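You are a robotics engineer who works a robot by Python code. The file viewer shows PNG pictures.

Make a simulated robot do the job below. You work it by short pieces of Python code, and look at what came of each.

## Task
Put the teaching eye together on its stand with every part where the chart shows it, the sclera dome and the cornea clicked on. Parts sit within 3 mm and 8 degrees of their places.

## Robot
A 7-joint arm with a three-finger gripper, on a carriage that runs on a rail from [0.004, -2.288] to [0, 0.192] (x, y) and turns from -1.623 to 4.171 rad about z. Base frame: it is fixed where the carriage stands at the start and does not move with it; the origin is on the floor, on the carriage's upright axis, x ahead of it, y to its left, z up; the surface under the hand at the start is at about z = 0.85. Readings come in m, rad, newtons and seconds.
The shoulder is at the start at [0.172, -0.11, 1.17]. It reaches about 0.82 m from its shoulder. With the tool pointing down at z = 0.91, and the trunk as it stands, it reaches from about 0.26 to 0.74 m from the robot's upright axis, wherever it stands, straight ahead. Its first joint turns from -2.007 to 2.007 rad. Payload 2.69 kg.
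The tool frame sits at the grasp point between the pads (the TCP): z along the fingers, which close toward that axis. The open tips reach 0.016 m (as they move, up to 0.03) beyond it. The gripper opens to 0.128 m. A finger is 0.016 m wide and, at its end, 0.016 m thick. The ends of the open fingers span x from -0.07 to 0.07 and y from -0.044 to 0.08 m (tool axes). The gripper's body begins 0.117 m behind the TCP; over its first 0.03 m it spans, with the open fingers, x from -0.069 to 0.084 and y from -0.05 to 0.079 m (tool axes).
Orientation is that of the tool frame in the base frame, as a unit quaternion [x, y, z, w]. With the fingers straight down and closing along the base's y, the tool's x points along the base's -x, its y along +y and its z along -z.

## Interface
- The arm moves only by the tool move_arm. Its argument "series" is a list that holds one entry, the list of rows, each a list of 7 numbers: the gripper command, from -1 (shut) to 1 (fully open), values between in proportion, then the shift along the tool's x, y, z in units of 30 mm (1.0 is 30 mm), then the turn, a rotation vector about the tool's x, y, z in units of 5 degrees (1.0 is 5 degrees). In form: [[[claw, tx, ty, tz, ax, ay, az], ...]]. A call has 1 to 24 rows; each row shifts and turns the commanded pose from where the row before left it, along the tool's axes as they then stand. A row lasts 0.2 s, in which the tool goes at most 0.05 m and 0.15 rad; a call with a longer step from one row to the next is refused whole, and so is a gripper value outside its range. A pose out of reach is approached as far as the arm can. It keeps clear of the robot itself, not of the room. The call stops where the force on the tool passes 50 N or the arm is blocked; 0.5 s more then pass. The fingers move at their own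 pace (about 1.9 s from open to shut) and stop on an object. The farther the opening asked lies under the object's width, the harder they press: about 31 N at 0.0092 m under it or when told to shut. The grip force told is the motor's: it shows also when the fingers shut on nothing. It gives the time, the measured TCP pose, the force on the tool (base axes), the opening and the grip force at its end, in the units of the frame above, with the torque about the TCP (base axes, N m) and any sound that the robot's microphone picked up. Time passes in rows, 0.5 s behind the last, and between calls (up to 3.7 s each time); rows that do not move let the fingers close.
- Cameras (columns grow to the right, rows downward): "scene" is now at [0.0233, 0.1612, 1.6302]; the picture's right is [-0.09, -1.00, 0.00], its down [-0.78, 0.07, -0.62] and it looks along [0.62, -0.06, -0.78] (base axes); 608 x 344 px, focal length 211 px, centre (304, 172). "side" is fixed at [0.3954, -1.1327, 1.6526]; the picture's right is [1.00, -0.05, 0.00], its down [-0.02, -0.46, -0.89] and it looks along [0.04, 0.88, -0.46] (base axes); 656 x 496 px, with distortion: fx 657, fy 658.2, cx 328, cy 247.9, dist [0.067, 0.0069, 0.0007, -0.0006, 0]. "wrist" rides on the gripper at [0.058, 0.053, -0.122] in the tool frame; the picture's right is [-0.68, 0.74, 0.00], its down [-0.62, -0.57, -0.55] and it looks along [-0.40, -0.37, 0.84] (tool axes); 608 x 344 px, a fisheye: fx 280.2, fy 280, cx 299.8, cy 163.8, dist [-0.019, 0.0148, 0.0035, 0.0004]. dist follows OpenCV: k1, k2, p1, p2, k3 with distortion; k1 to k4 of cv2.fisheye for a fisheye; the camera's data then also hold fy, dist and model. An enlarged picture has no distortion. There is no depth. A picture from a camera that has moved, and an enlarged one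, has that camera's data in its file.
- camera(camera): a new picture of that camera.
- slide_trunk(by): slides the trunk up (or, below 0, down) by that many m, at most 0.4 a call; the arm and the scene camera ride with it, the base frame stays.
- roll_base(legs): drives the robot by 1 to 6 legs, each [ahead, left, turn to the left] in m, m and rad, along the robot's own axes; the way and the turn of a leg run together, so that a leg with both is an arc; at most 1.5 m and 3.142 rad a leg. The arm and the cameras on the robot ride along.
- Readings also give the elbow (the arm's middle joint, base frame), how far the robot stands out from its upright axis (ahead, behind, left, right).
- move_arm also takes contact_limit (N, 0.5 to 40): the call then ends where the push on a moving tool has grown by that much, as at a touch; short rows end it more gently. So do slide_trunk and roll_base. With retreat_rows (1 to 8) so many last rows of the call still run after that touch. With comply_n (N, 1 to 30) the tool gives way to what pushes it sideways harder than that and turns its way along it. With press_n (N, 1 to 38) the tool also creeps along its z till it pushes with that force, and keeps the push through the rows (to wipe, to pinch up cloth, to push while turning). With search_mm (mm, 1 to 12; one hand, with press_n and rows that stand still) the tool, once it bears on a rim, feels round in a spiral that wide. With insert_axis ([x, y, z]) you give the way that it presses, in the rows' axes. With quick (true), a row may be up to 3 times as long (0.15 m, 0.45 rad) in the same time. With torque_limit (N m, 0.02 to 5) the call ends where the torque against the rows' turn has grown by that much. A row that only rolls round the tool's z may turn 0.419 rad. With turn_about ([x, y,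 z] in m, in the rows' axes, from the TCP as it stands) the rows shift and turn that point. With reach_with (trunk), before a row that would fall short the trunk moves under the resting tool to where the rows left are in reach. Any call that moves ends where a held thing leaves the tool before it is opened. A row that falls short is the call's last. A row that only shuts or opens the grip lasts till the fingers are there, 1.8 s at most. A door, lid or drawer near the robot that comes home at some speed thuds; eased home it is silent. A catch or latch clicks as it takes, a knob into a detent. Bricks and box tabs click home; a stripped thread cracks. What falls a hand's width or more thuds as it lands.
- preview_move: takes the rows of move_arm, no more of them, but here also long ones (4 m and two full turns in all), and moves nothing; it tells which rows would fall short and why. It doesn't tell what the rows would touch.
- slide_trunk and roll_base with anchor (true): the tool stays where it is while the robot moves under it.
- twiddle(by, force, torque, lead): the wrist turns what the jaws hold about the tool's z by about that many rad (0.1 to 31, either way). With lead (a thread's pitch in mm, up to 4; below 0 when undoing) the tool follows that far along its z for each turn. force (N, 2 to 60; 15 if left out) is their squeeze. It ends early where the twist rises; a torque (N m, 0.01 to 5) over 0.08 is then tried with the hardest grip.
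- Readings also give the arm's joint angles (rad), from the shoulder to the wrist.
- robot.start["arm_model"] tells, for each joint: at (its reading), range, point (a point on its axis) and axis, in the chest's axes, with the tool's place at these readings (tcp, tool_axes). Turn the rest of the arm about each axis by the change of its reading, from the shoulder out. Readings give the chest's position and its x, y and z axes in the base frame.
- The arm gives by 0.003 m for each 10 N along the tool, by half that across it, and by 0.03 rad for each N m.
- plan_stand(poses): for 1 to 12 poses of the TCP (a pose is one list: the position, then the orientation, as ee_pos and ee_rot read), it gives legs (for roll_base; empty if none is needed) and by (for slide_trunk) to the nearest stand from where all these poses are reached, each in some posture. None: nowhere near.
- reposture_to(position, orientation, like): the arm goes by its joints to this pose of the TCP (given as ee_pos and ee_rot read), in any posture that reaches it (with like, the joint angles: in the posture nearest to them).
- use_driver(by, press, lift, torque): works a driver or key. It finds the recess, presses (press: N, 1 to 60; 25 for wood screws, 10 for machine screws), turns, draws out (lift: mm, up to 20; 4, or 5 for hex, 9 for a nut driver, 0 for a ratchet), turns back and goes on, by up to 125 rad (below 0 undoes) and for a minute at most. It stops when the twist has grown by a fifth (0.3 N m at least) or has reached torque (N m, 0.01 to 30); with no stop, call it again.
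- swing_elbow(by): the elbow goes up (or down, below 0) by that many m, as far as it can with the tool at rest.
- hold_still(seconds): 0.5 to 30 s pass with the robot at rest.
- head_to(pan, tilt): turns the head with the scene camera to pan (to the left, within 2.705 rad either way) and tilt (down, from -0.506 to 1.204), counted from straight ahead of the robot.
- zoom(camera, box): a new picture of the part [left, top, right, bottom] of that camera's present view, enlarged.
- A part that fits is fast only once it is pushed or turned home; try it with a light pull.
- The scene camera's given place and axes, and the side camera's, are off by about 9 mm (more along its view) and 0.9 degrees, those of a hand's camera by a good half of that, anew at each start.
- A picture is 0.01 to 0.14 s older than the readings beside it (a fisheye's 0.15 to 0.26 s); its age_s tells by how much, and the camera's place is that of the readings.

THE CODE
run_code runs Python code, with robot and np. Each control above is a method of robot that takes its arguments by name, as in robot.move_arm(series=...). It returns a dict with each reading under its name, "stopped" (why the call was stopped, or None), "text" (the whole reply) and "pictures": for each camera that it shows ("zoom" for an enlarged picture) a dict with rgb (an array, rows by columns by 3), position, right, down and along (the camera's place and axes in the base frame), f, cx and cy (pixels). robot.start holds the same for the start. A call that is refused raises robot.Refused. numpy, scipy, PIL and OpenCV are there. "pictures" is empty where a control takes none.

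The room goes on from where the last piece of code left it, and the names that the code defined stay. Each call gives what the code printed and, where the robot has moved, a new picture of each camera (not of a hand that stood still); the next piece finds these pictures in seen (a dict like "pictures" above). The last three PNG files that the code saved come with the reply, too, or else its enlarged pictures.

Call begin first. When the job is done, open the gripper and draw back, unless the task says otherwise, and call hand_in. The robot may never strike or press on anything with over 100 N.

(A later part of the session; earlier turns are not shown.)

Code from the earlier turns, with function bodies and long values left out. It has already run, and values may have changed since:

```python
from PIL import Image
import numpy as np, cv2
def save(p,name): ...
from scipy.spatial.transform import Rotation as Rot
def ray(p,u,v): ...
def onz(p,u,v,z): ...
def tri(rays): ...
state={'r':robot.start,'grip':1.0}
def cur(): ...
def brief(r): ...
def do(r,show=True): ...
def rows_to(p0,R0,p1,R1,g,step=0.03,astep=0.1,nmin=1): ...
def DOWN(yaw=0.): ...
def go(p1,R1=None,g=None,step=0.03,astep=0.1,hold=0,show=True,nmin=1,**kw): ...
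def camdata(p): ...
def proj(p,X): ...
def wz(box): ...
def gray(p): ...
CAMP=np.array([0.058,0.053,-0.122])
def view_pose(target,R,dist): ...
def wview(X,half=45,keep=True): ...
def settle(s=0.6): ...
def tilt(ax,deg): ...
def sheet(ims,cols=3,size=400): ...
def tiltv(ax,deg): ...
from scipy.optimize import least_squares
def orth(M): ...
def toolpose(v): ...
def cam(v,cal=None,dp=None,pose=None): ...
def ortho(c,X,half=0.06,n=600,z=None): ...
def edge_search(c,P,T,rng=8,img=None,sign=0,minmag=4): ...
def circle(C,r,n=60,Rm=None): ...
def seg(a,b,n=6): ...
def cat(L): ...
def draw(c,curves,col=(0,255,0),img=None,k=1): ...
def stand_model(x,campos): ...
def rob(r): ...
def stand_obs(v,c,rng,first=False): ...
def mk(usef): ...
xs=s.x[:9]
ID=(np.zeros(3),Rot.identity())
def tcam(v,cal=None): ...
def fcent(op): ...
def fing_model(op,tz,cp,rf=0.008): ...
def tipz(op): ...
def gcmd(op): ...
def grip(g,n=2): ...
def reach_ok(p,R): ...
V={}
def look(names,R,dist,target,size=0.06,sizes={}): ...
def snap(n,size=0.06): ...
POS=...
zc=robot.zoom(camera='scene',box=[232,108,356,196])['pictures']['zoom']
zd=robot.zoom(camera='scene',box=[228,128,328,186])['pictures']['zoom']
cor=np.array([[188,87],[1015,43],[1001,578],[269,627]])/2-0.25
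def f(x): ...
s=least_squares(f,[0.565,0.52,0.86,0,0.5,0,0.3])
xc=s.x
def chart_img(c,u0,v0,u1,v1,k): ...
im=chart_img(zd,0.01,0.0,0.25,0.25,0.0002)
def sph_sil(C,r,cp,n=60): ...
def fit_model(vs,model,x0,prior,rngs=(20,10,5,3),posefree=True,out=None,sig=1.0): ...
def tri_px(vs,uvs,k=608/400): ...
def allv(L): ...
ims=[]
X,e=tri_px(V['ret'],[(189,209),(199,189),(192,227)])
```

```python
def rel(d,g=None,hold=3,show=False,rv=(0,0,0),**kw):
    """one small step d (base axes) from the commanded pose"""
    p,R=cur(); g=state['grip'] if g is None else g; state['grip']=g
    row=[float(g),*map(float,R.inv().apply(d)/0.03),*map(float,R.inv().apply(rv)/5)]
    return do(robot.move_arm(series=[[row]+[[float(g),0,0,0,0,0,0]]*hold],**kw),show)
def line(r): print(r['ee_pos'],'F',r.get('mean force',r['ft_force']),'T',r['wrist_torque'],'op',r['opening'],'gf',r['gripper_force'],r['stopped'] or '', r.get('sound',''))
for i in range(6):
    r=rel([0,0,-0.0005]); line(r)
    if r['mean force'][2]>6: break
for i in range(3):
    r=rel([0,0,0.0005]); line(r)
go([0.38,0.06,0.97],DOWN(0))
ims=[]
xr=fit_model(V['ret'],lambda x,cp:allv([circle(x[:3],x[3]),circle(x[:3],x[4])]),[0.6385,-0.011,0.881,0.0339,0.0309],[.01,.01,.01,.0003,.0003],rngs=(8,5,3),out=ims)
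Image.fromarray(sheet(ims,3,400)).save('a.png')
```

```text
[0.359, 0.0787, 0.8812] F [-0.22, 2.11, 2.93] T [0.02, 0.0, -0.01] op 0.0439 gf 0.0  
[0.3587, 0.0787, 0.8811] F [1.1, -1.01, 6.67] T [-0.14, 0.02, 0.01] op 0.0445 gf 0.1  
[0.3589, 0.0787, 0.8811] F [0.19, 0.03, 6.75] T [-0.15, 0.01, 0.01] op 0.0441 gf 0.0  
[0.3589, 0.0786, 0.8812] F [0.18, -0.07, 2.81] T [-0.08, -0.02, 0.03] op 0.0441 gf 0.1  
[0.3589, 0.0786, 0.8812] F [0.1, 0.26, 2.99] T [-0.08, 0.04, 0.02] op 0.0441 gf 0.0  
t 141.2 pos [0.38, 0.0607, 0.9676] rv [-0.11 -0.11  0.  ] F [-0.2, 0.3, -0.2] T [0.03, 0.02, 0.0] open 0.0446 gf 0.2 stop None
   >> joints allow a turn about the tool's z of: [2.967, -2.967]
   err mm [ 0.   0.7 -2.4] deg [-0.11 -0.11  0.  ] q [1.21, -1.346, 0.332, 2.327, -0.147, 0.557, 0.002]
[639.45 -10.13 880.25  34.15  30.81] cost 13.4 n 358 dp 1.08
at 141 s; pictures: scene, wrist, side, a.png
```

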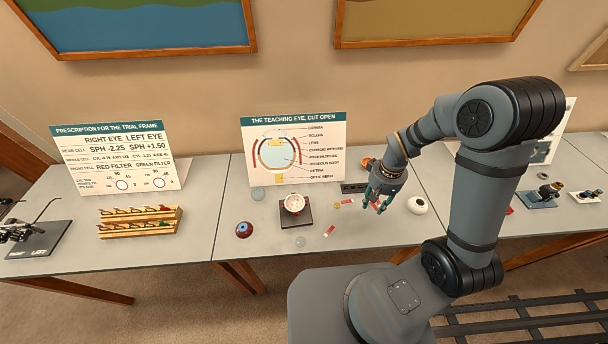

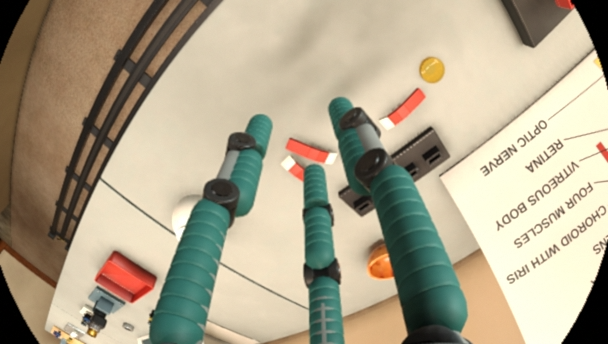

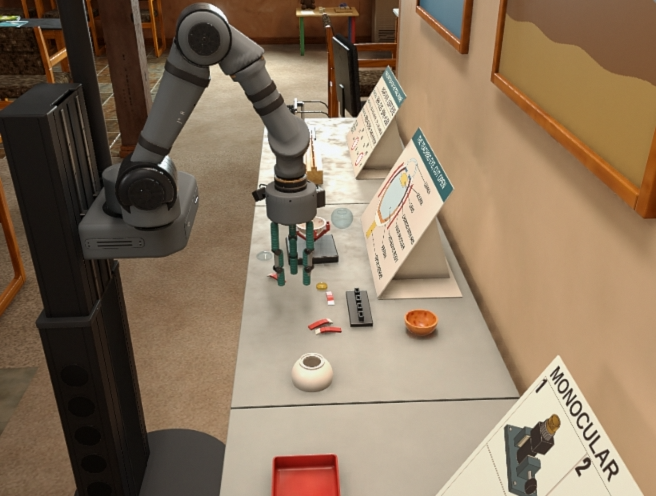

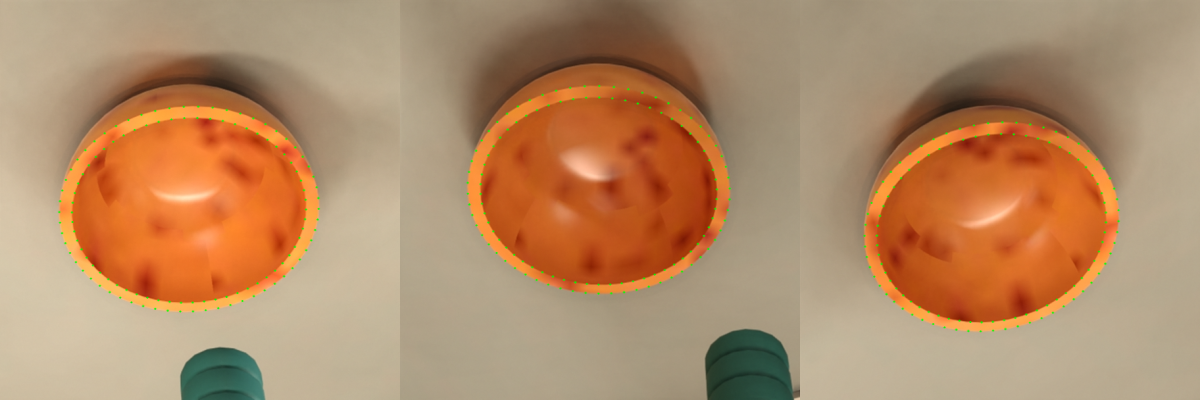

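```python
class F: pass
K=F(); K.p,K.R=cur(); K.n=1.0
def kreset():
    K.p,K.R=cur(); K.n=1.0
def kupd(r):
    f=np.array(r.get('mean force',r['ft_force']))
    if np.linalg.norm(f)>2.5: return
    p,R=np.array(r['ee_pos']),Rot.from_quat(r['ee_rot'])
    if hasattr(K,'last') and np.linalg.norm(p-K.last)<0.0006: return
    K.last=p
    if np.linalg.norm(p-K.p)>0.006: print('   !! far from the aim',(p-K.p)*1000); K.n=0
    K.n=min(K.n+1,6); a=1/K.n
    K.res=(p-K.p)
    K.p=K.p+a*(p-K.p); K.R=Rot.from_rotvec(a*(R*K.R.inv()).as_rotvec())*K.R
def run(rows,show=False,**kw):
    for i in range(0,len(rows),24):
        rr=rows[i:i+24]
        r=do(robot.move_arm(series=[rr],**kw),False)
        if r['stopped'] or 'press_n' in kw or 'comply_n' in kw or 'short' in r['text']:
            kreset(); show=True; break
        for w in rr:
            K.p=K.p+K.R.apply(np.array(w[1:4])*0.03); K.R=K.R*Rot.from_rotvec(np.radians(np.array(w[4:])*5))
    else: kupd(r)
    state['grip']=rows[-1][0]
    if show: brief(r)
    return r
def go(p1,R1=None,g=None,step=0.03,astep=0.1,hold=2,show=True,nmin=1,**kw):
    R1=K.R if R1 is None else R1
    g=state['grip'] if g is None else g
    rows=rows_to(K.p,K.R,p1,R1,g,step,astep,nmin)+[[float(g),0,0,0,0,0,0]]*hold
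    r=run(rows,**kw)
    if show:
        print('go',np.round(p1,4),'meas-aim',np.round((np.array(r['ee_pos'])-p1)*1000,1),np.round((Rot.from_quat(r['ee_rot'])*R1.inv()).as_rotvec(degrees=True),2),'K-aim',np.round((K.p-p1)*1000,1),'F',r.get('mean force',r['ft_force']),'op',r['opening'],'gf',r['gripper_force'],'q',r['joint angles']); extra(r)
    return r
def extra(r):
    std=('time_s','ee_pos','ee_rot','ft_force','wrist_torque','opening','gripper_force','joint angles','elbow','trunk travel','robot x','stands out','chest','head pan','mean force','joints allow')
    for l in r['text'].split('\n'):
        if not l.startswith(std): print('   >>',l)
def line(r):
    print(r['ee_pos'],'K',np.round(K.p,4),'F',r.get('mean force',r['ft_force']),'T',r['wrist_torque'],'op',r['opening'],'gf',r['gripper_force']); extra(r)
def rel(d,g=None,hold=3,rv=(0,0,0),show=True,**kw):
    r=go(K.p+np.array(d,float),Rot.from_rotvec(np.radians(rv))*K.R,g,hold=hold,show=False,**kw)
    if show: line(r)
    return r
def grip(op,n=2,show=True):
    r=run([[gcmd(op),0,0,0,0,0,0]]*n)
    if show: line(r)
    return r
def tipz(op): return float(np.interp(op,[0.0024,0.0256,0.0443,0.06,0.0838,0.105,0.1276],[0.0264,0.0294,0.0304,0.030,0.0273,0.0228,0.016]))
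TZ=0.8498
RET=np.array([0.6394,-0.0101,0.8812])
go([0.52,0.0,0.98],DOWN(45),g=gcmd(0.086))
go([RET[0],RET[1],0.96],DOWN(45))
go([RET[0],RET[1],0.925],DOWN(45))
POS['ret']=RET; v=snap('ret',0.06)
c=cam(v,pose=v['tp']); save({'rgb':draw(c,circle(RET,0.034)[0])},'a.png')
```

```text
go [0.52 0.   0.98] meas-aim [ 0.5 -0.1  0.9] [0.   0.   0.18] K-aim [ 0.2 -0.   0.5] F [0.38, 0.32, -0.14] op 0.085 gf 0.1 q [1.044, -0.953, 0.611, 1.751, -0.241, 0.908, -1.114]
go [ 0.6394 -0.0101  0.96  ] meas-aim [ 0.   2.  -1.2] [-0.11 -0.04  0.03] K-aim [ 0.   0.7 -0.4] F [0.05, -0.03, 0.16] op 0.085 gf 0.0 q [0.754, -0.597, 0.935, 1.178, -0.333, 1.208, -1.271]
go [ 0.6394 -0.0101  0.925 ] meas-aim [0.6 1.5 0.1] [-0.11 -0.04  0.03] K-aim [0.1 0.4 0. ] F [0.47, -0.22, -0.79] op 0.085 gf 0.0 q [0.763, -0.607, 1.002, 1.19, -0.302, 1.11, -1.237]
at 146 s; pictures: scene, wrist, side, a.png
```

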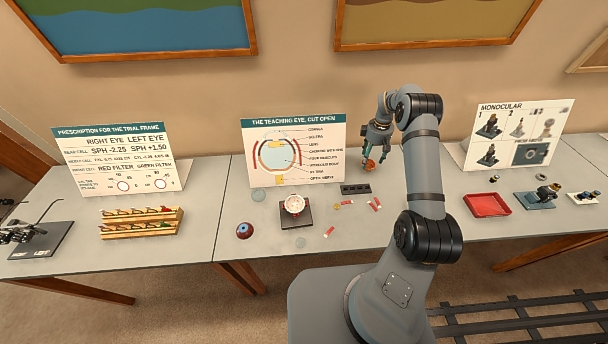

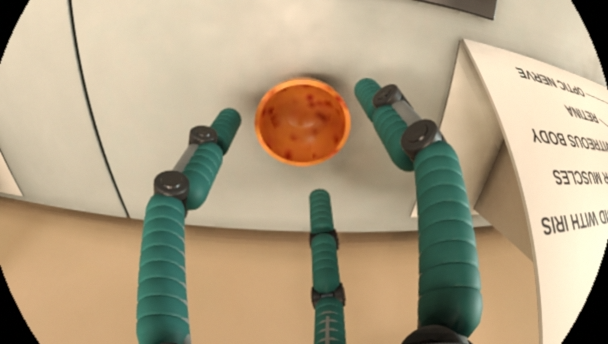

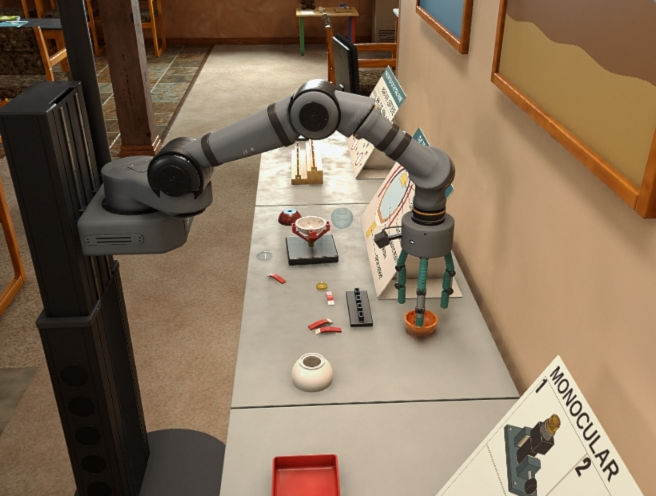

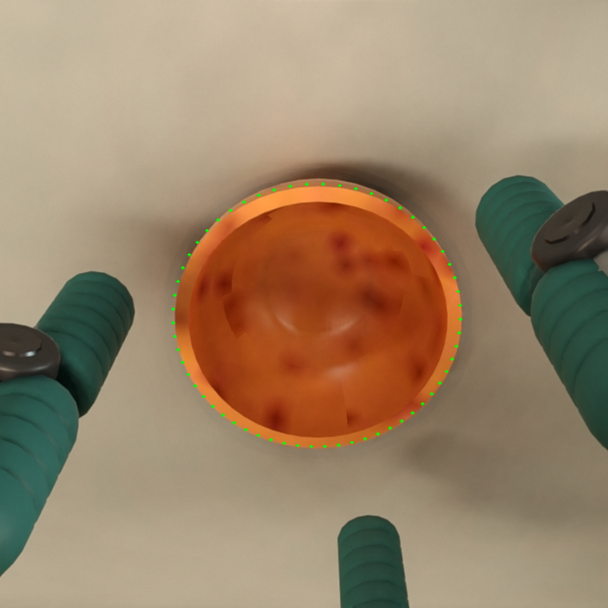

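```python
def ksnap(X,size=0.06):
    d=np.linalg.norm(K.p+K.R.apply(CAMP)-X)
    v=wview(X,half=min(170,max(25,size/d*280))); v['tp']=(K.p.copy(),K.R); return v
def ret_model(x,cp): return allv([circle(x[:3],0.0340),circle(x[:3],0.0309)])
ims=[]
v=ksnap(RET,0.05)
x=fit_model([v],ret_model,RET,[.003,.003,.001],rngs=(8,5,3),posefree=False,out=ims)
go([x[0],x[1],0.9033],DOWN(45),step=0.006)
v=ksnap(RET,0.05)
x=fit_model([v],ret_model,x,[.003,.003,.001],rngs=(8,5,3),posefree=False,out=ims)
print('offset',(x-K.p)*1000)
Image.fromarray(sheet(ims,2,608)).save('a.png')
```

```text
[639.62 -11.4  880.1 ] cost 19.9 n 117 dp 0.0
go [ 0.6396 -0.0114  0.9033] meas-aim [-0.2 -0.   1.8] [-0.11 -0.04  0.03] K-aim [-0.  -0.   0.4] F [-0.13, -0.47, -0.4] op 0.085 gf 0.0 q [0.764, -0.606, 1.047, 1.187, -0.286, 1.059, -1.227]
[639.46  -9.93 880.07] cost 17.0 n 118 dp 0.0
offset [ -0.1101   1.4635 -23.5918]
at 148 s; pictures: scene, wrist, side, a.png
```

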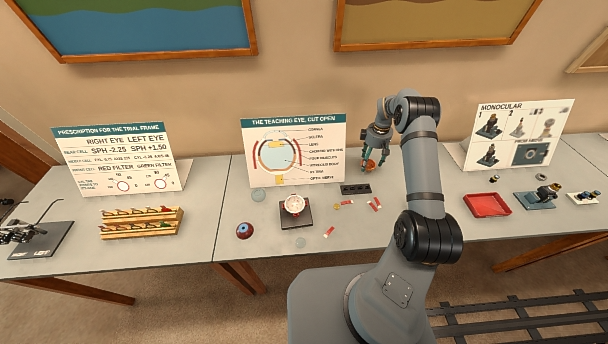

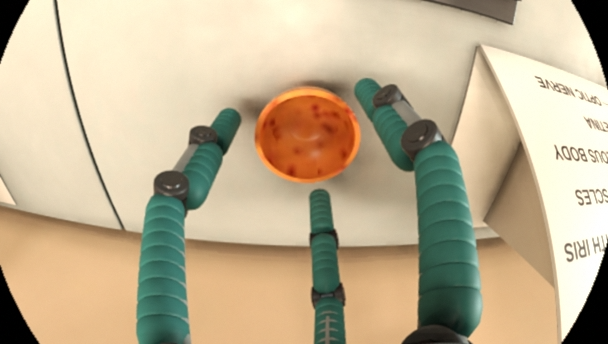

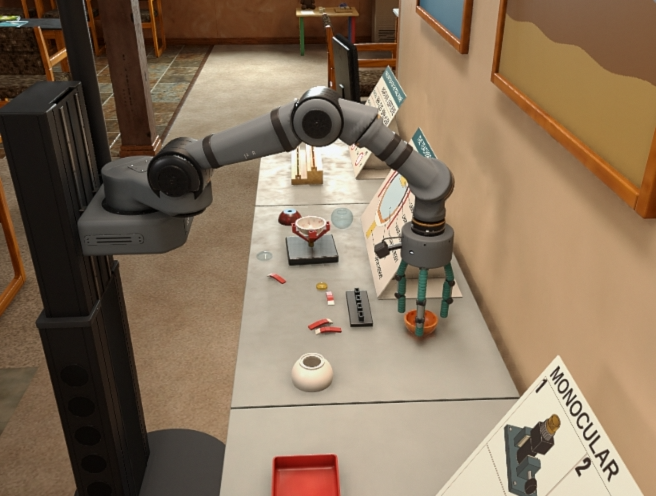

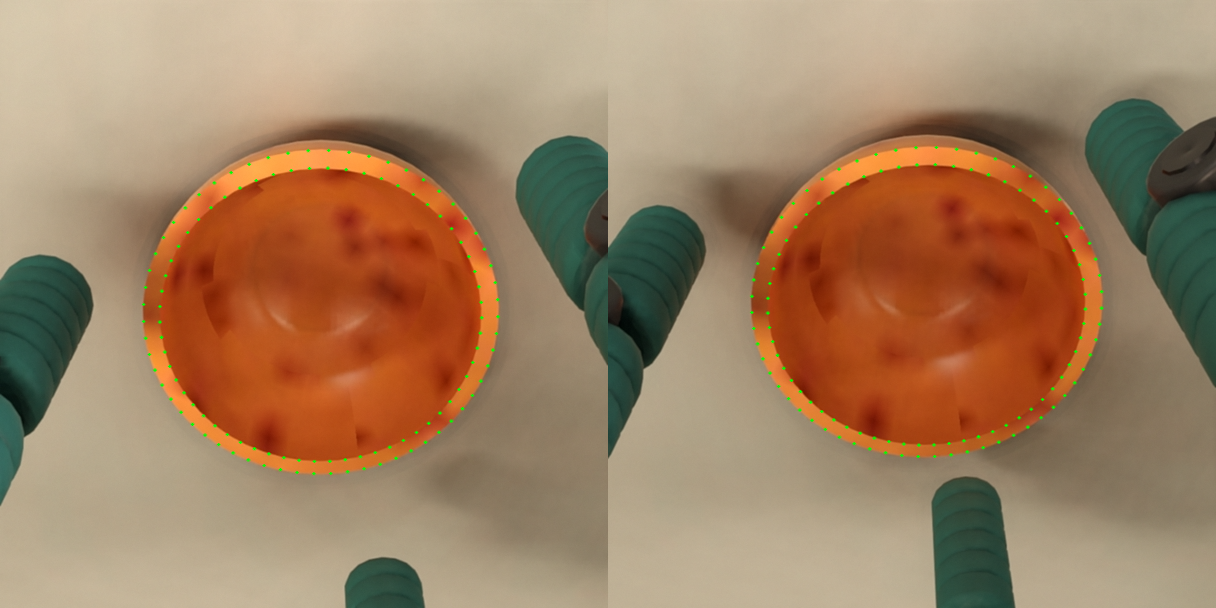

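```python
rel([0,0.0013,-0.0012])
ims=[]
v=ksnap(RET,0.05)
x=fit_model([v],ret_model,x,[.003,.003,.001],rngs=(8,5,3),posefree=False,out=ims)
print('offset',(x-K.p)*1000)
if np.linalg.norm((x-K.p)[:2])<0.0012:
    grip(0.073); grip(0.0645,3)
    v=ksnap(RET,0.05)
    def ret_model6(x,cp):
        Rm=Rot.from_rotvec([x[3],x[4],0]); return allv([circle(x[:3],0.0340,Rm=Rm),circle(x[:3],0.0309,Rm=Rm)])
    x6=fit_model([v],ret_model6,[*x,0,0],[.003,.003,.003,.05,.05],rngs=(8,5,3),posefree=False,out=ims)
    print('offset',(x6[:3]-K.p)*1000)
Image.fromarray(sheet(ims,2,608)).save('a.png')
```

```text
[0.6388, -0.0103, 0.9035] K [ 0.6394 -0.0101  0.9026] F [-0.16, 0.11, 0.07] T [0.01, 0.02, -0.02] op 0.085 gf 0.0
[639.03 -10.29 879.93] cost 17.5 n 119 dp 0.0
offset [ -0.416   -0.1558 -22.702 ]
[0.6389, -0.0104, 0.9035] K [ 0.6394 -0.0101  0.9026] F [0.28, 0.05, -0.15] T [-0.01, 0.0, 0.03] op 0.0733 gf 0.1
[0.6389, -0.0104, 0.9036] K [ 0.6394 -0.0101  0.9026] F [0.0, 0.34, 0.3] T [0.02, 0.01, -0.04] op 0.0672 gf 7.5
[639.65 -10.33 879.65   4.27  -1.48] cost 17.4 n 113 dp 0.0
offset [  0.1998  -0.2018 -22.9784]
at 150 s; pictures: scene, wrist, side, a.png
```

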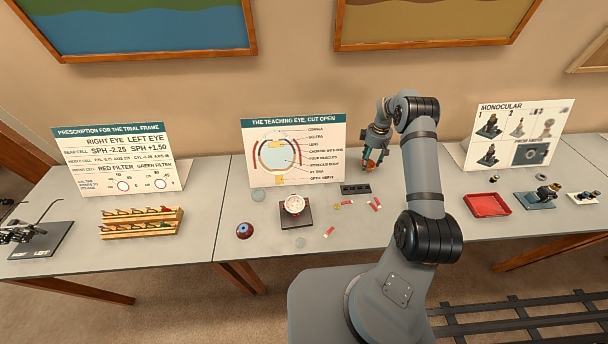

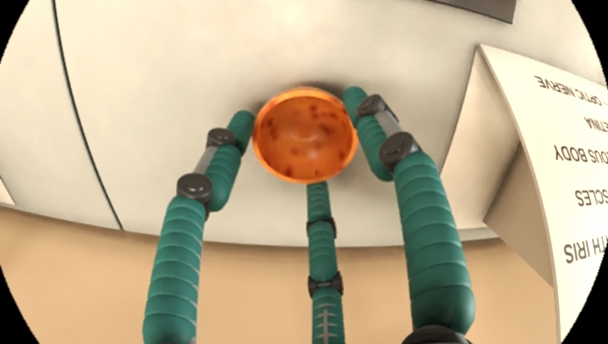

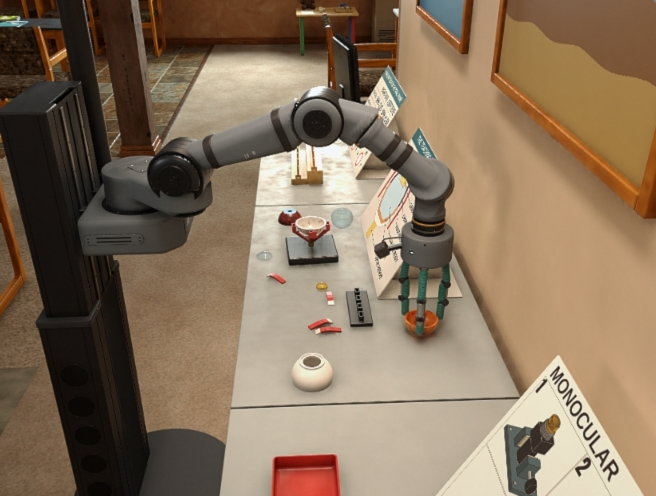

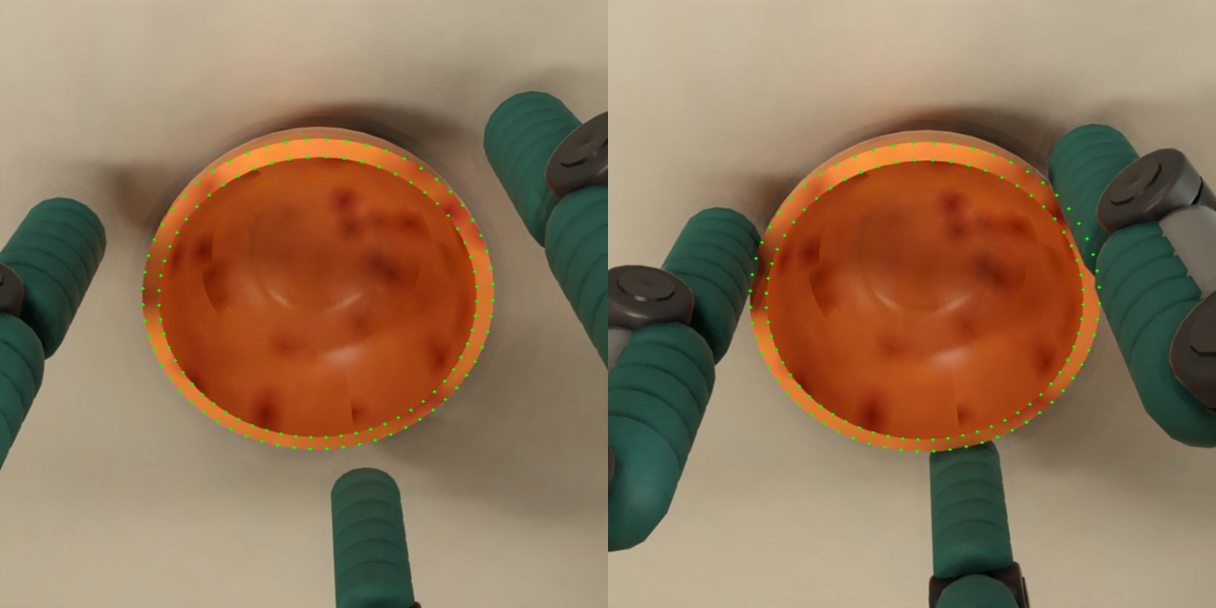

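```python
def inhand(model,x0,prior,size=0.05,out=None,rngs=(8,5,3)):
    """fit in the tool frame"""
    v=ksnap(K.p+K.R.apply(x0[:3]),size); v['tp']=ID
    return fit_model([v],model,x0,prior,rngs=rngs,posefree=False,out=out)
rel([0,0,0.015],step=0.005)
ims=[]
h=inhand(ret_model6,[0,0,0.023,0,0],[.003,.003,.003,.05,.05],out=ims)
go([0.60,-0.01,0.98],step=0.02)
go([0.46,0.06,1.02],step=0.025)
CUP=xs[:3].copy()
go([CUP[0],CUP[1],1.02],step=0.025)
h=inhand(ret_model6,h,[.003,.003,.003,.05,.05],out=ims)
v=ksnap(CUP+[0,0,0.015],0.075); c=cam(v,pose=v['tp']); ims.append(draw(c,stand_model(xs,c['position'])[0]))
Image.fromarray(sheet(ims,3,520)).save('a.png')
```

```text
[0.6402, -0.0094, 0.9185] K [ 0.6396 -0.01    0.9178] F [0.24, 0.45, 0.3] T [0.02, 0.0, 0.0] op 0.0647 gf 0.2
[ -0.12  -0.57  26.19  48.37 -54.97] cost 25.3 n 66 dp 0.0
t 152.6 pos [0.6411, -0.0091, 0.9188] rv [-0.12  0.12 45.03] F [-0.2, -0.8, -0.3] T [-0.02, 0.02, 0.01] open 0.0647 gf 0.0 stop stopped in row 2: the held thing left the tool; the commanded pose is now the measured one
   >> joints allow a turn about the tool's z of: [4.189, -1.745]
   >> stopped in row 2: the held thing left the tool; the commanded pose is now the measured one
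go [ 0.6  -0.01  0.98] meas-aim [ 41.1   0.9 -61.2] [-0.1   0.08  0.02] K-aim [ 41.1   0.9 -61.2] F [-0.2, -0.8, -0.3] op 0.0647 gf 0.0 q [0.798, -0.649, 1.033, 1.157, -0.304, 1.114, -1.232]
   >> stopped in row 2: the held thing left the tool; the commanded pose is now the measured one
go [0.46 0.06 1.02] meas-aim [-1.5 -2.3 -1.1] [ 0.04 -0.11  0.  ] K-aim [-0.8 -1.2 -0.6] F [-0.76, 0.04, 0.43] op 0.0647 gf 0.1 q [1.082, -1.161, 0.377, 2.0, -0.236, 0.888, -0.935]
go [0.4218 0.3422 1.02  ] meas-aim [-2.2  0.1  0.1] [ 0.02 -0.05  0.  ] K-aim [-0.7  0.   0. ] F [0.15, 0.51, 0.08] op 0.0647 gf 0.0 q [0.597, -1.442, 0.44, 1.88, -0.258, 0.962, -0.192]
[ -1.89  -1.1   29.56 109.56 -48.57] cost 19.6 n 49 dp 0.0
at 158 s; pictures: scene, wrist, side, a.png
```

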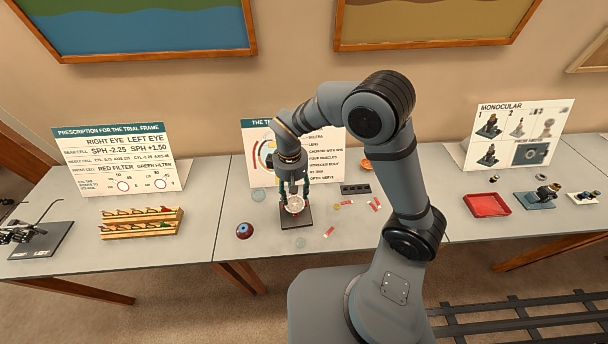

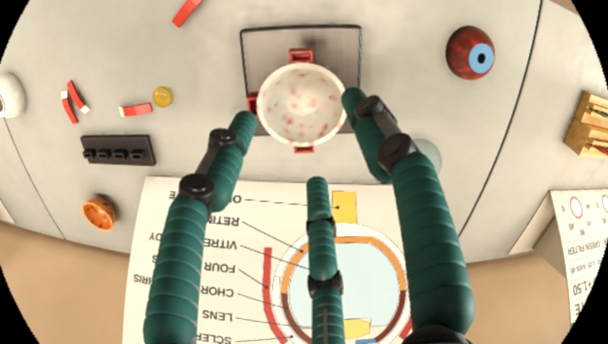

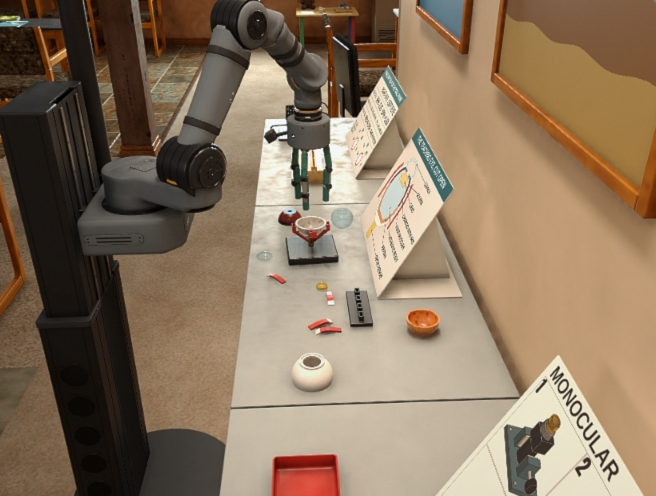

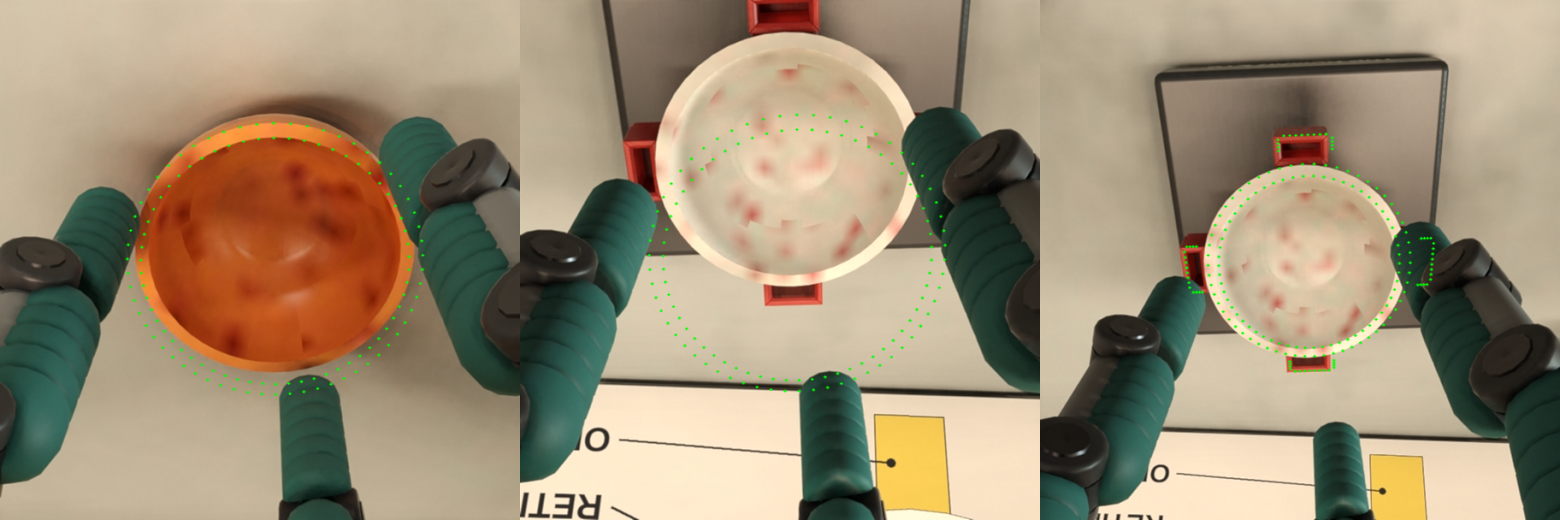

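```python
go([0.46,0.06,1.02],step=0.04,show=False)
go([0.60,-0.01,0.98],g=gcmd(0.088),show=False)
go([RET[0]+0.002,RET[1],0.93])
ims=[]
v=ksnap(RET,0.055)
x=fit_model([v],ret_model,RET+[0.004,-0.001,-0.001],[.005,.005,.001],rngs=(25,12,6,3),posefree=False,out=ims)
Image.fromarray(sheet(ims,1,608)).save('a.png')
```

```text
go [ 0.6414 -0.0101  0.93  ] meas-aim [-0.5 -0.7  2.1] [ 0.01 -0.02  0.  ] K-aim [-0.1 -0.1  0.3] F [0.32, -0.07, -0.03] op 0.088 gf 0.0 q [0.77, -0.614, 1.004, 1.162, -0.311, 1.141, -1.25]
[644.04  -9.43 879.18] cost 18.3 n 116 dp 0.0
at 164 s; pictures: scene, wrist, side, a.png
```

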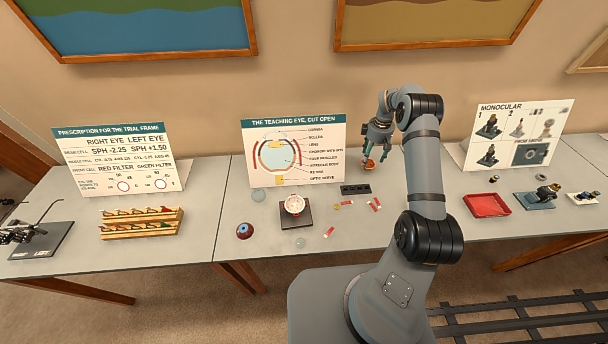

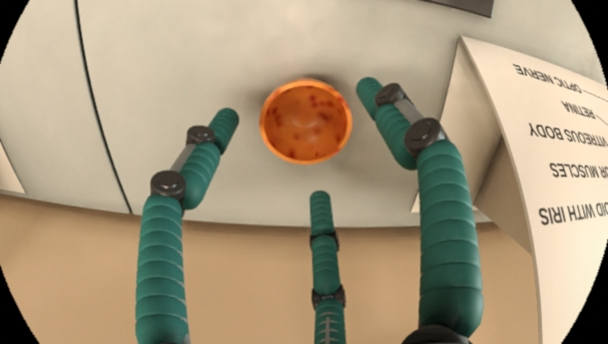

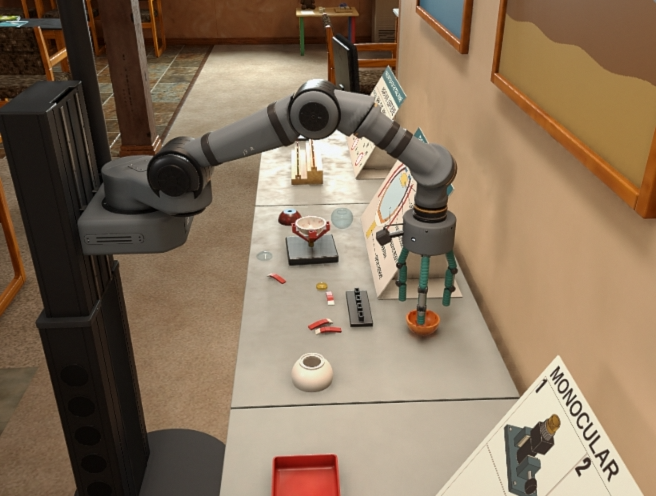

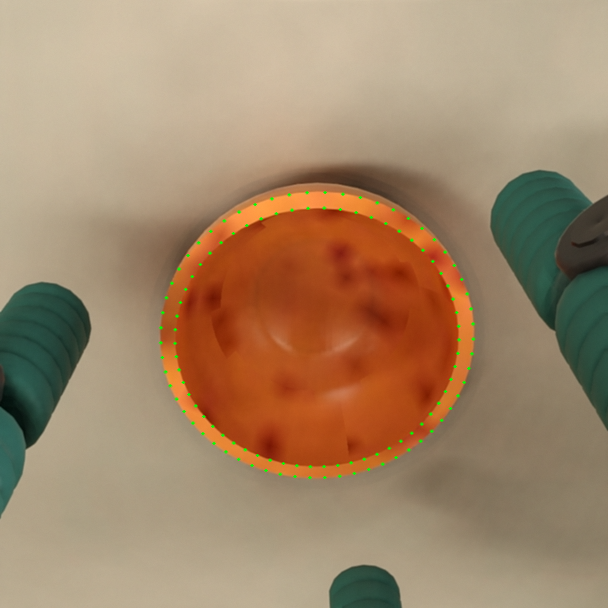

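```python
def center_on(model,x,ztcp,R,prior=[.003,.003,.001],size=0.05,tol=0.0005,n=3,out=None,dz=None):
    """servo the tool axis onto a round thing; ztcp: TCP height above the fitted point"""
    for i in range(n):
        go([x[0],x[1],x[2]+ztcp],R,step=0.006,show=False,hold=3)
        v=ksnap(x[:3],size)
        x=fit_model([v],model,x,prior,rngs=(10,5,3),posefree=False,out=out)
        off=x[:3]-K.p; print('   offset',np.round(off*1000,2))
        if np.linalg.norm(off[:2])<tol and abs(off[2]+ztcp)<0.0008: break
    return x
x=center_on(ret_model,x,0.0295-0.014,DOWN(45))
for depth in (0.014,0.010,0.007,0.005,0.003):
    go([x[0],x[1],x[2]+0.0295-depth],DOWN(45),show=False,hold=3)
    grip(0.073,show=False); r=grip(0.0655,4,show=False); a=(r['opening'],r['gripper_force'],r['mean force'])
    r=settle(1.0); print(depth,r['ee_pos'],a,(r['opening'],r['gripper_force'],r['mean force']))
    grip(0.076,show=False)
```

```text
[643.    -9.65 880.33] cost 17.8 n 118 dp 0.0
   offset [ -1.26  -0.09 -14.42]
[642.66 -10.02 880.37] cost 18.0 n 119 dp 0.0
   offset [ -0.42  -0.34 -15.3 ]
[642.18 -10.31 880.66] cost 15.9 n 118 dp 0.0
   offset [ -0.48  -0.3  -15.21]
0.014 [0.6439, -0.0097, 0.8975] (0.067, 2.5, [0.0, -0.14, 0.2]) (0.0673, 2.5, [0.11, -0.12, 0.14])
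0.01 [0.6418, -0.0098, 0.8996] (0.0676, 3.9, [0.08, -0.1, 0.07]) (0.0676, 3.6, [0.02, -0.01, 0.06])
0.007 [0.6428, -0.0097, 0.9043] (0.0677, 5.1, [-0.15, 0.28, 0.03]) (0.0677, 5.7, [-0.07, 0.09, -0.04])
0.005 [0.6428, -0.0097, 0.9044] (0.0679, 5.3, [0.2, -0.13, 0.36]) (0.0679, 5.4, [-0.15, -0.2, 0.23])
0.003 [0.642, -0.0104, 0.9067] (0.0679, 5.8, [-0.1, 0.08, 0.33]) (0.0679, 5.5, [0.1, -0.11, 0.32])
at 190 s; pictures: scene, wrist, side, 269_zoom.png, 271_zoom.png, 273_zoom.png
```

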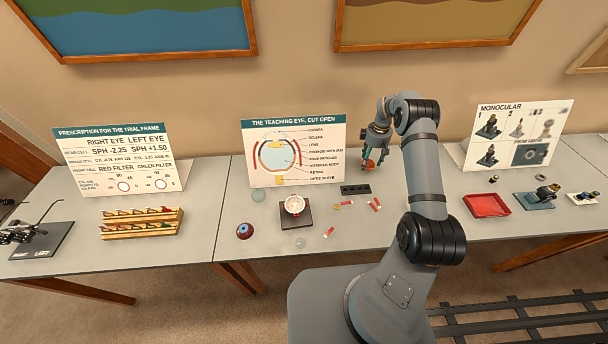

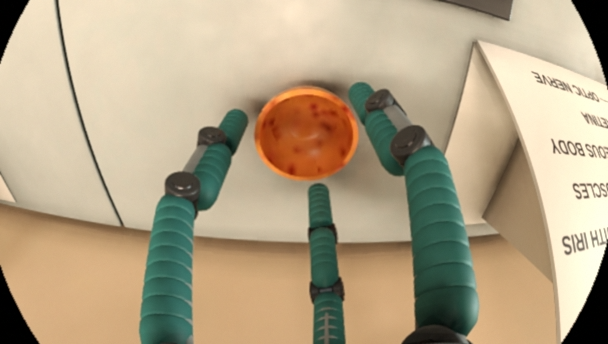

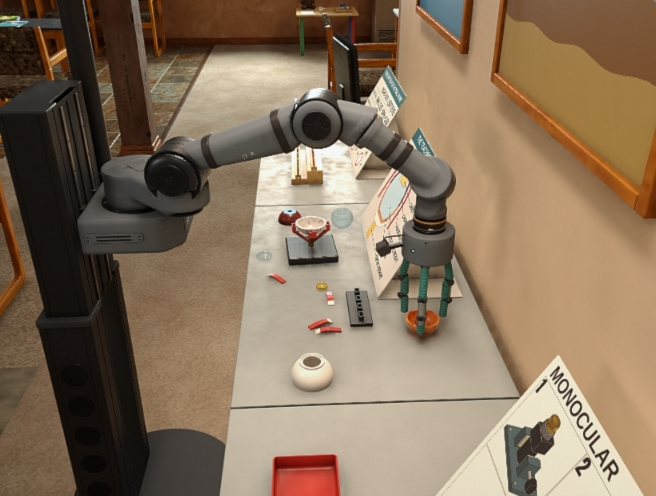

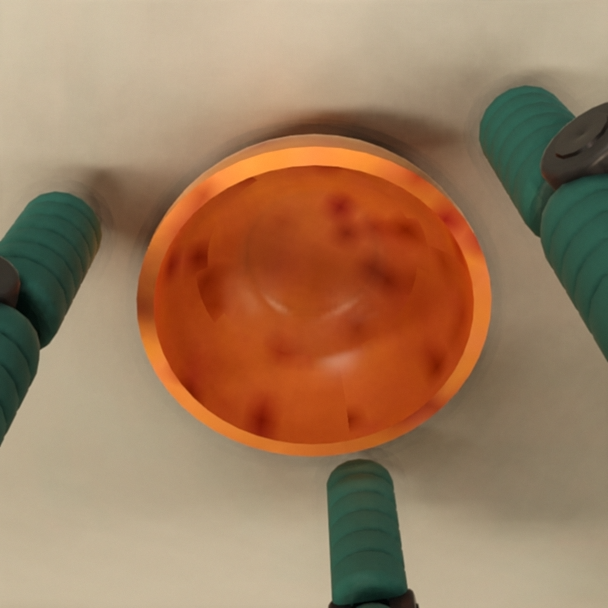

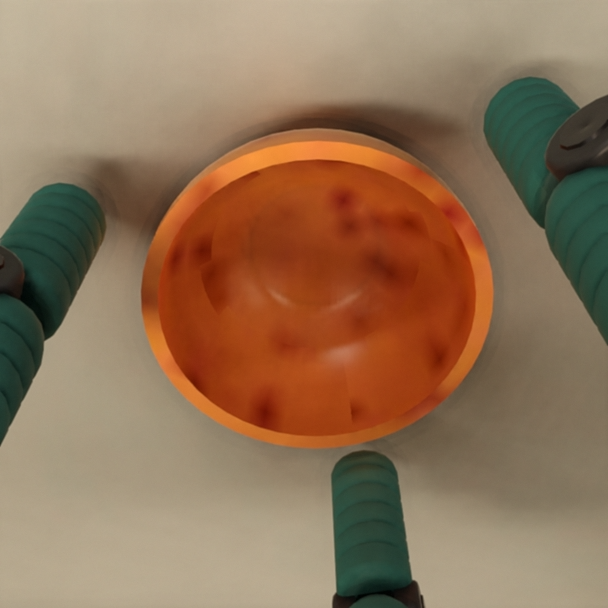

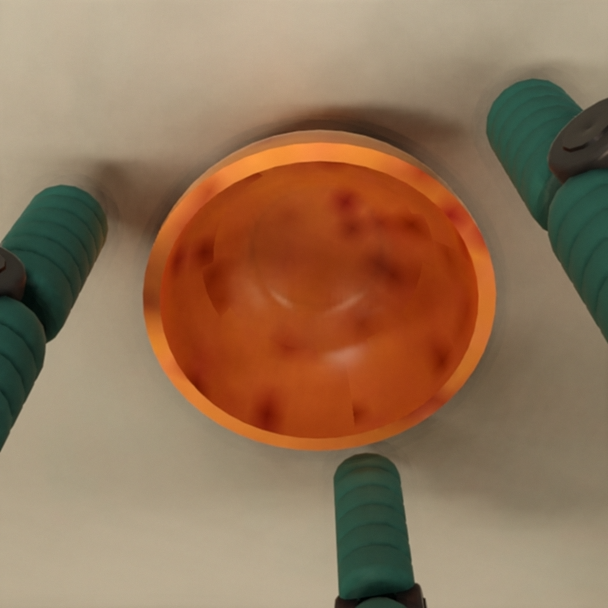

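```python
x=center_on(ret_model,x,0.0295-0.007,DOWN(45),n=2)
ims=[]
grip(0.072); grip(0.062,4); grip(0.062,2)
for dz in (0.001,0.001,0.002,0.003):
    r=rel([0,0,dz])
    if r['gripper_force']<3: break
    h=inhand(ret_model6,[0,0,0.0225,0,0],[.003,.003,.003,.05,.05],out=ims)
r=settle(3); line(r)
h=inhand(ret_model6,[0,0,0.0225,0,0],[.003,.003,.003,.05,.05],out=ims)
Image.fromarray(sheet(ims[-2:],2,608)).save('a.png')
```

```text
[642.85 -10.29 880.03] cost 15.4 n 117 dp 0.0
   offset [  0.62  -0.13 -23.18]
[643.53 -10.12 880.45] cost 16.3 n 118 dp 0.0
   offset [  0.62   0.04 -22.12]
[0.6428, -0.0087, 0.9038] K [ 0.6429 -0.0099  0.9028] F [-0.06, 0.35, 0.09] T [-0.02, -0.03, -0.03] op 0.0725 gf 0.2
[0.6428, -0.0087, 0.9039] K [ 0.6429 -0.0099  0.9028] F [-0.25, -0.24, -0.09] T [0.0, -0.04, -0.01] op 0.0673 gf 14.3
[0.6428, -0.0087, 0.9039] K [ 0.6429 -0.0099  0.9028] F [-0.08, 0.32, -0.09] T [0.0, -0.01, -0.02] op 0.0673 gf 15.1
[0.6428, -0.0087, 0.9039] K [ 0.6429 -0.0099  0.9038] F [-0.5, 0.01, 0.34] T [0.0, -0.02, -0.04] op 0.0673 gf 14.9
[-0.16 -0.57 22.72  0.92 -2.6 ] cost 16.8 n 111 dp 0.0
[0.6426, -0.01, 0.9041] K [ 0.6428 -0.0099  0.9047] F [0.04, 0.23, 0.14] T [0.0, 0.04, 0.02] op 0.0673 gf 15.0
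[-0.14 -0.56 22.73  0.98 -1.67] cost 15.8 n 109 dp 0.0
[0.6431, -0.0095, 0.9054] K [ 0.6429 -0.0099  0.9065] F [-0.07, -0.21, -0.34] T [-0.03, 0.01, 0.01] op 0.0673 gf 15.2
[-0.12 -0.54 22.71  0.19 -1.79] cost 17.7 n 112 dp 0.0
[0.6421, -0.0095, 0.909] K [ 0.6428 -0.0098  0.9094] F [0.11, 0.04, -0.08] T [-0.04, -0.03, -0.03] op 0.0673 gf 14.9
[-0.15 -0.57 22.76  0.57 -1.96] cost 15.8 n 111 dp 0.0
[0.6422, -0.0096, 0.909] K [ 0.6428 -0.0098  0.9094] F [0.03, -0.05, -0.19] T [0.02, -0.03, 0.02] op 0.0673 gf 14.6
[-0.16 -0.58 22.77  0.18 -2.67] cost 15.0 n 111 dp 0.0
at 201 s; pictures: scene, wrist, side, a.png
```

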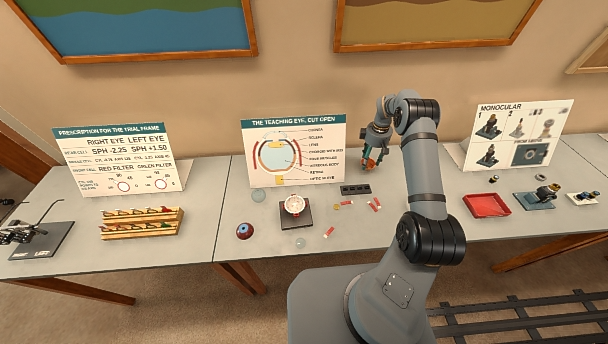

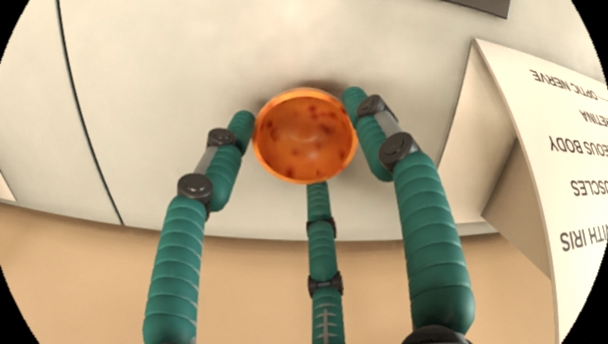

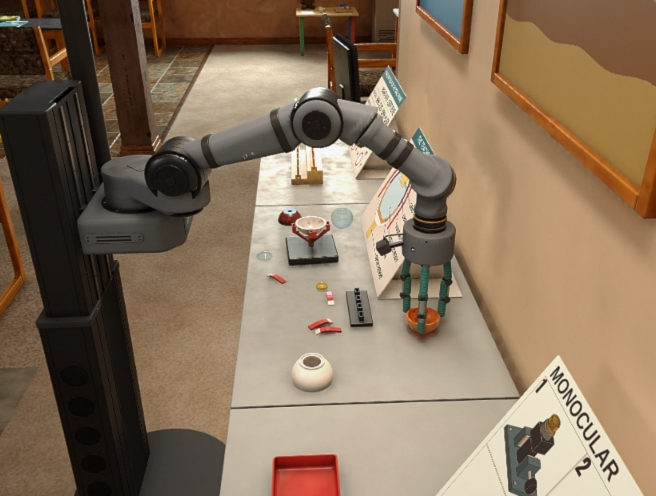

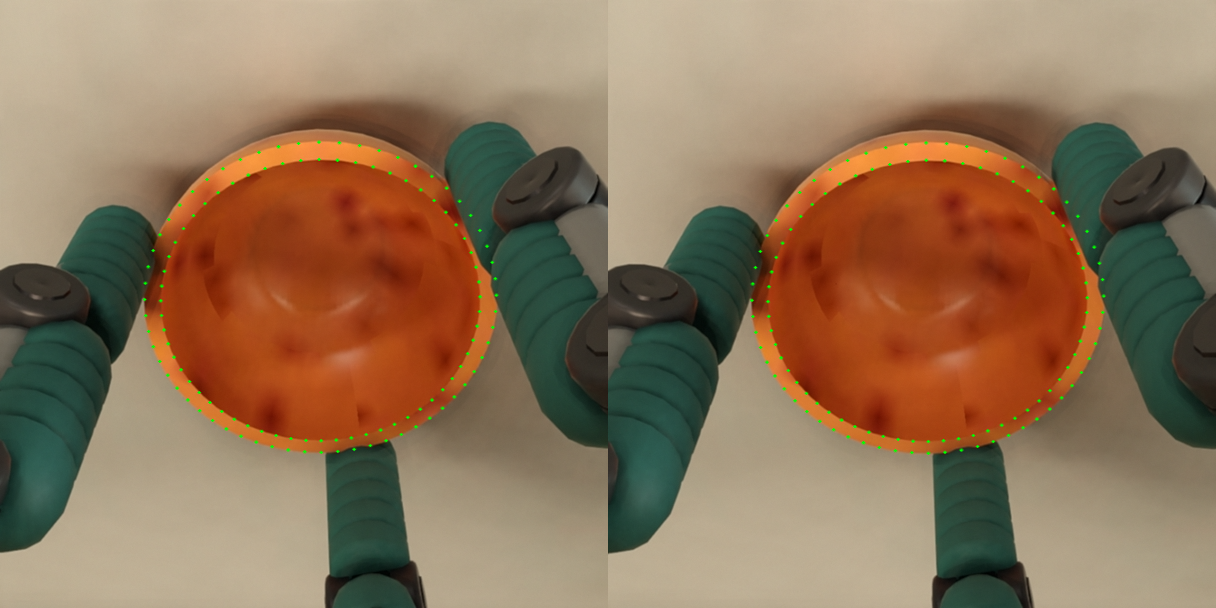

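```python
def carry(p,R=None,**kw):
    r=go(p,R,**kw)
    if r['stopped'] or r['gripper_force']<4: raise RuntimeError('grip lost or stopped')
    return r
ims=[]
carry(K.p+[0,0,0.012],step=0.004)
carry([0.61,-0.01,0.95],step=0.008)
h=inhand(ret_model6,h,[.003,.003,.003,.05,.05],out=ims)
carry([0.46,0.06,1.02],step=0.012)
carry([CUP[0],CUP[1],1.015],step=0.018)
h=inhand(ret_model6,h,[.003,.003,.003,.05,.05],out=ims)
v=ksnap(CUP+[0,0,0.015],0.075); c=cam(v,pose=v['tp']); ims.append(draw(c,stand_model(xs,c['position'])[0]))
Image.fromarray(sheet(ims[1:],2,608)).save('a.png')
```

```text
go [ 0.6428 -0.0098  0.9214] meas-aim [-0.1 -0.9  0.1] [-0.07  0.01  0.01] K-aim [-0.  -0.2  0. ] F [0.05, 0.46, -0.28] op 0.0673 gf 14.5 q [0.792, -0.644, 1.038, 1.134, -0.307, 1.133, -1.241]
go [ 0.61 -0.01  0.95] meas-aim [ 0.  -0.3  0.3] [0.62 0.16 0.01] K-aim [ 0.  -0.1  0.1] F [-0.14, 0.06, -0.22] op 0.0673 gf 14.8 q [0.881, -0.738, 0.899, 1.311, -0.286, 1.096, -1.229]
[-0.15 -0.51 22.71  0.49 -2.43] cost 17.0 n 113 dp 0.0
go [0.46 0.06 1.02] meas-aim [-0.6 -1.3  1.3] [0.47 0.24 0.01] K-aim [-0.1 -0.2  0.2] F [-0.12, 0.12, -0.18] op 0.0673 gf 14.7 q [1.117, -1.192, 0.391, 1.962, -0.23, 0.923, -0.96]
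go [0.4218 0.3422 1.015 ] meas-aim [-0.9 -2.4  0.4] [0.29 0.16 0.01] K-aim [-0.2 -0.4  0.1] F [-0.05, 0.15, -0.29] op 0.0673 gf 15.2 q [0.628, -1.461, 0.452, 1.871, -0.244, 0.951, -0.208]
[-0.19 -0.48 22.69  1.97 -1.63] cost 14.6 n 107 dp 0.0
at 212 s; pictures: scene, wrist, side, a.png
```

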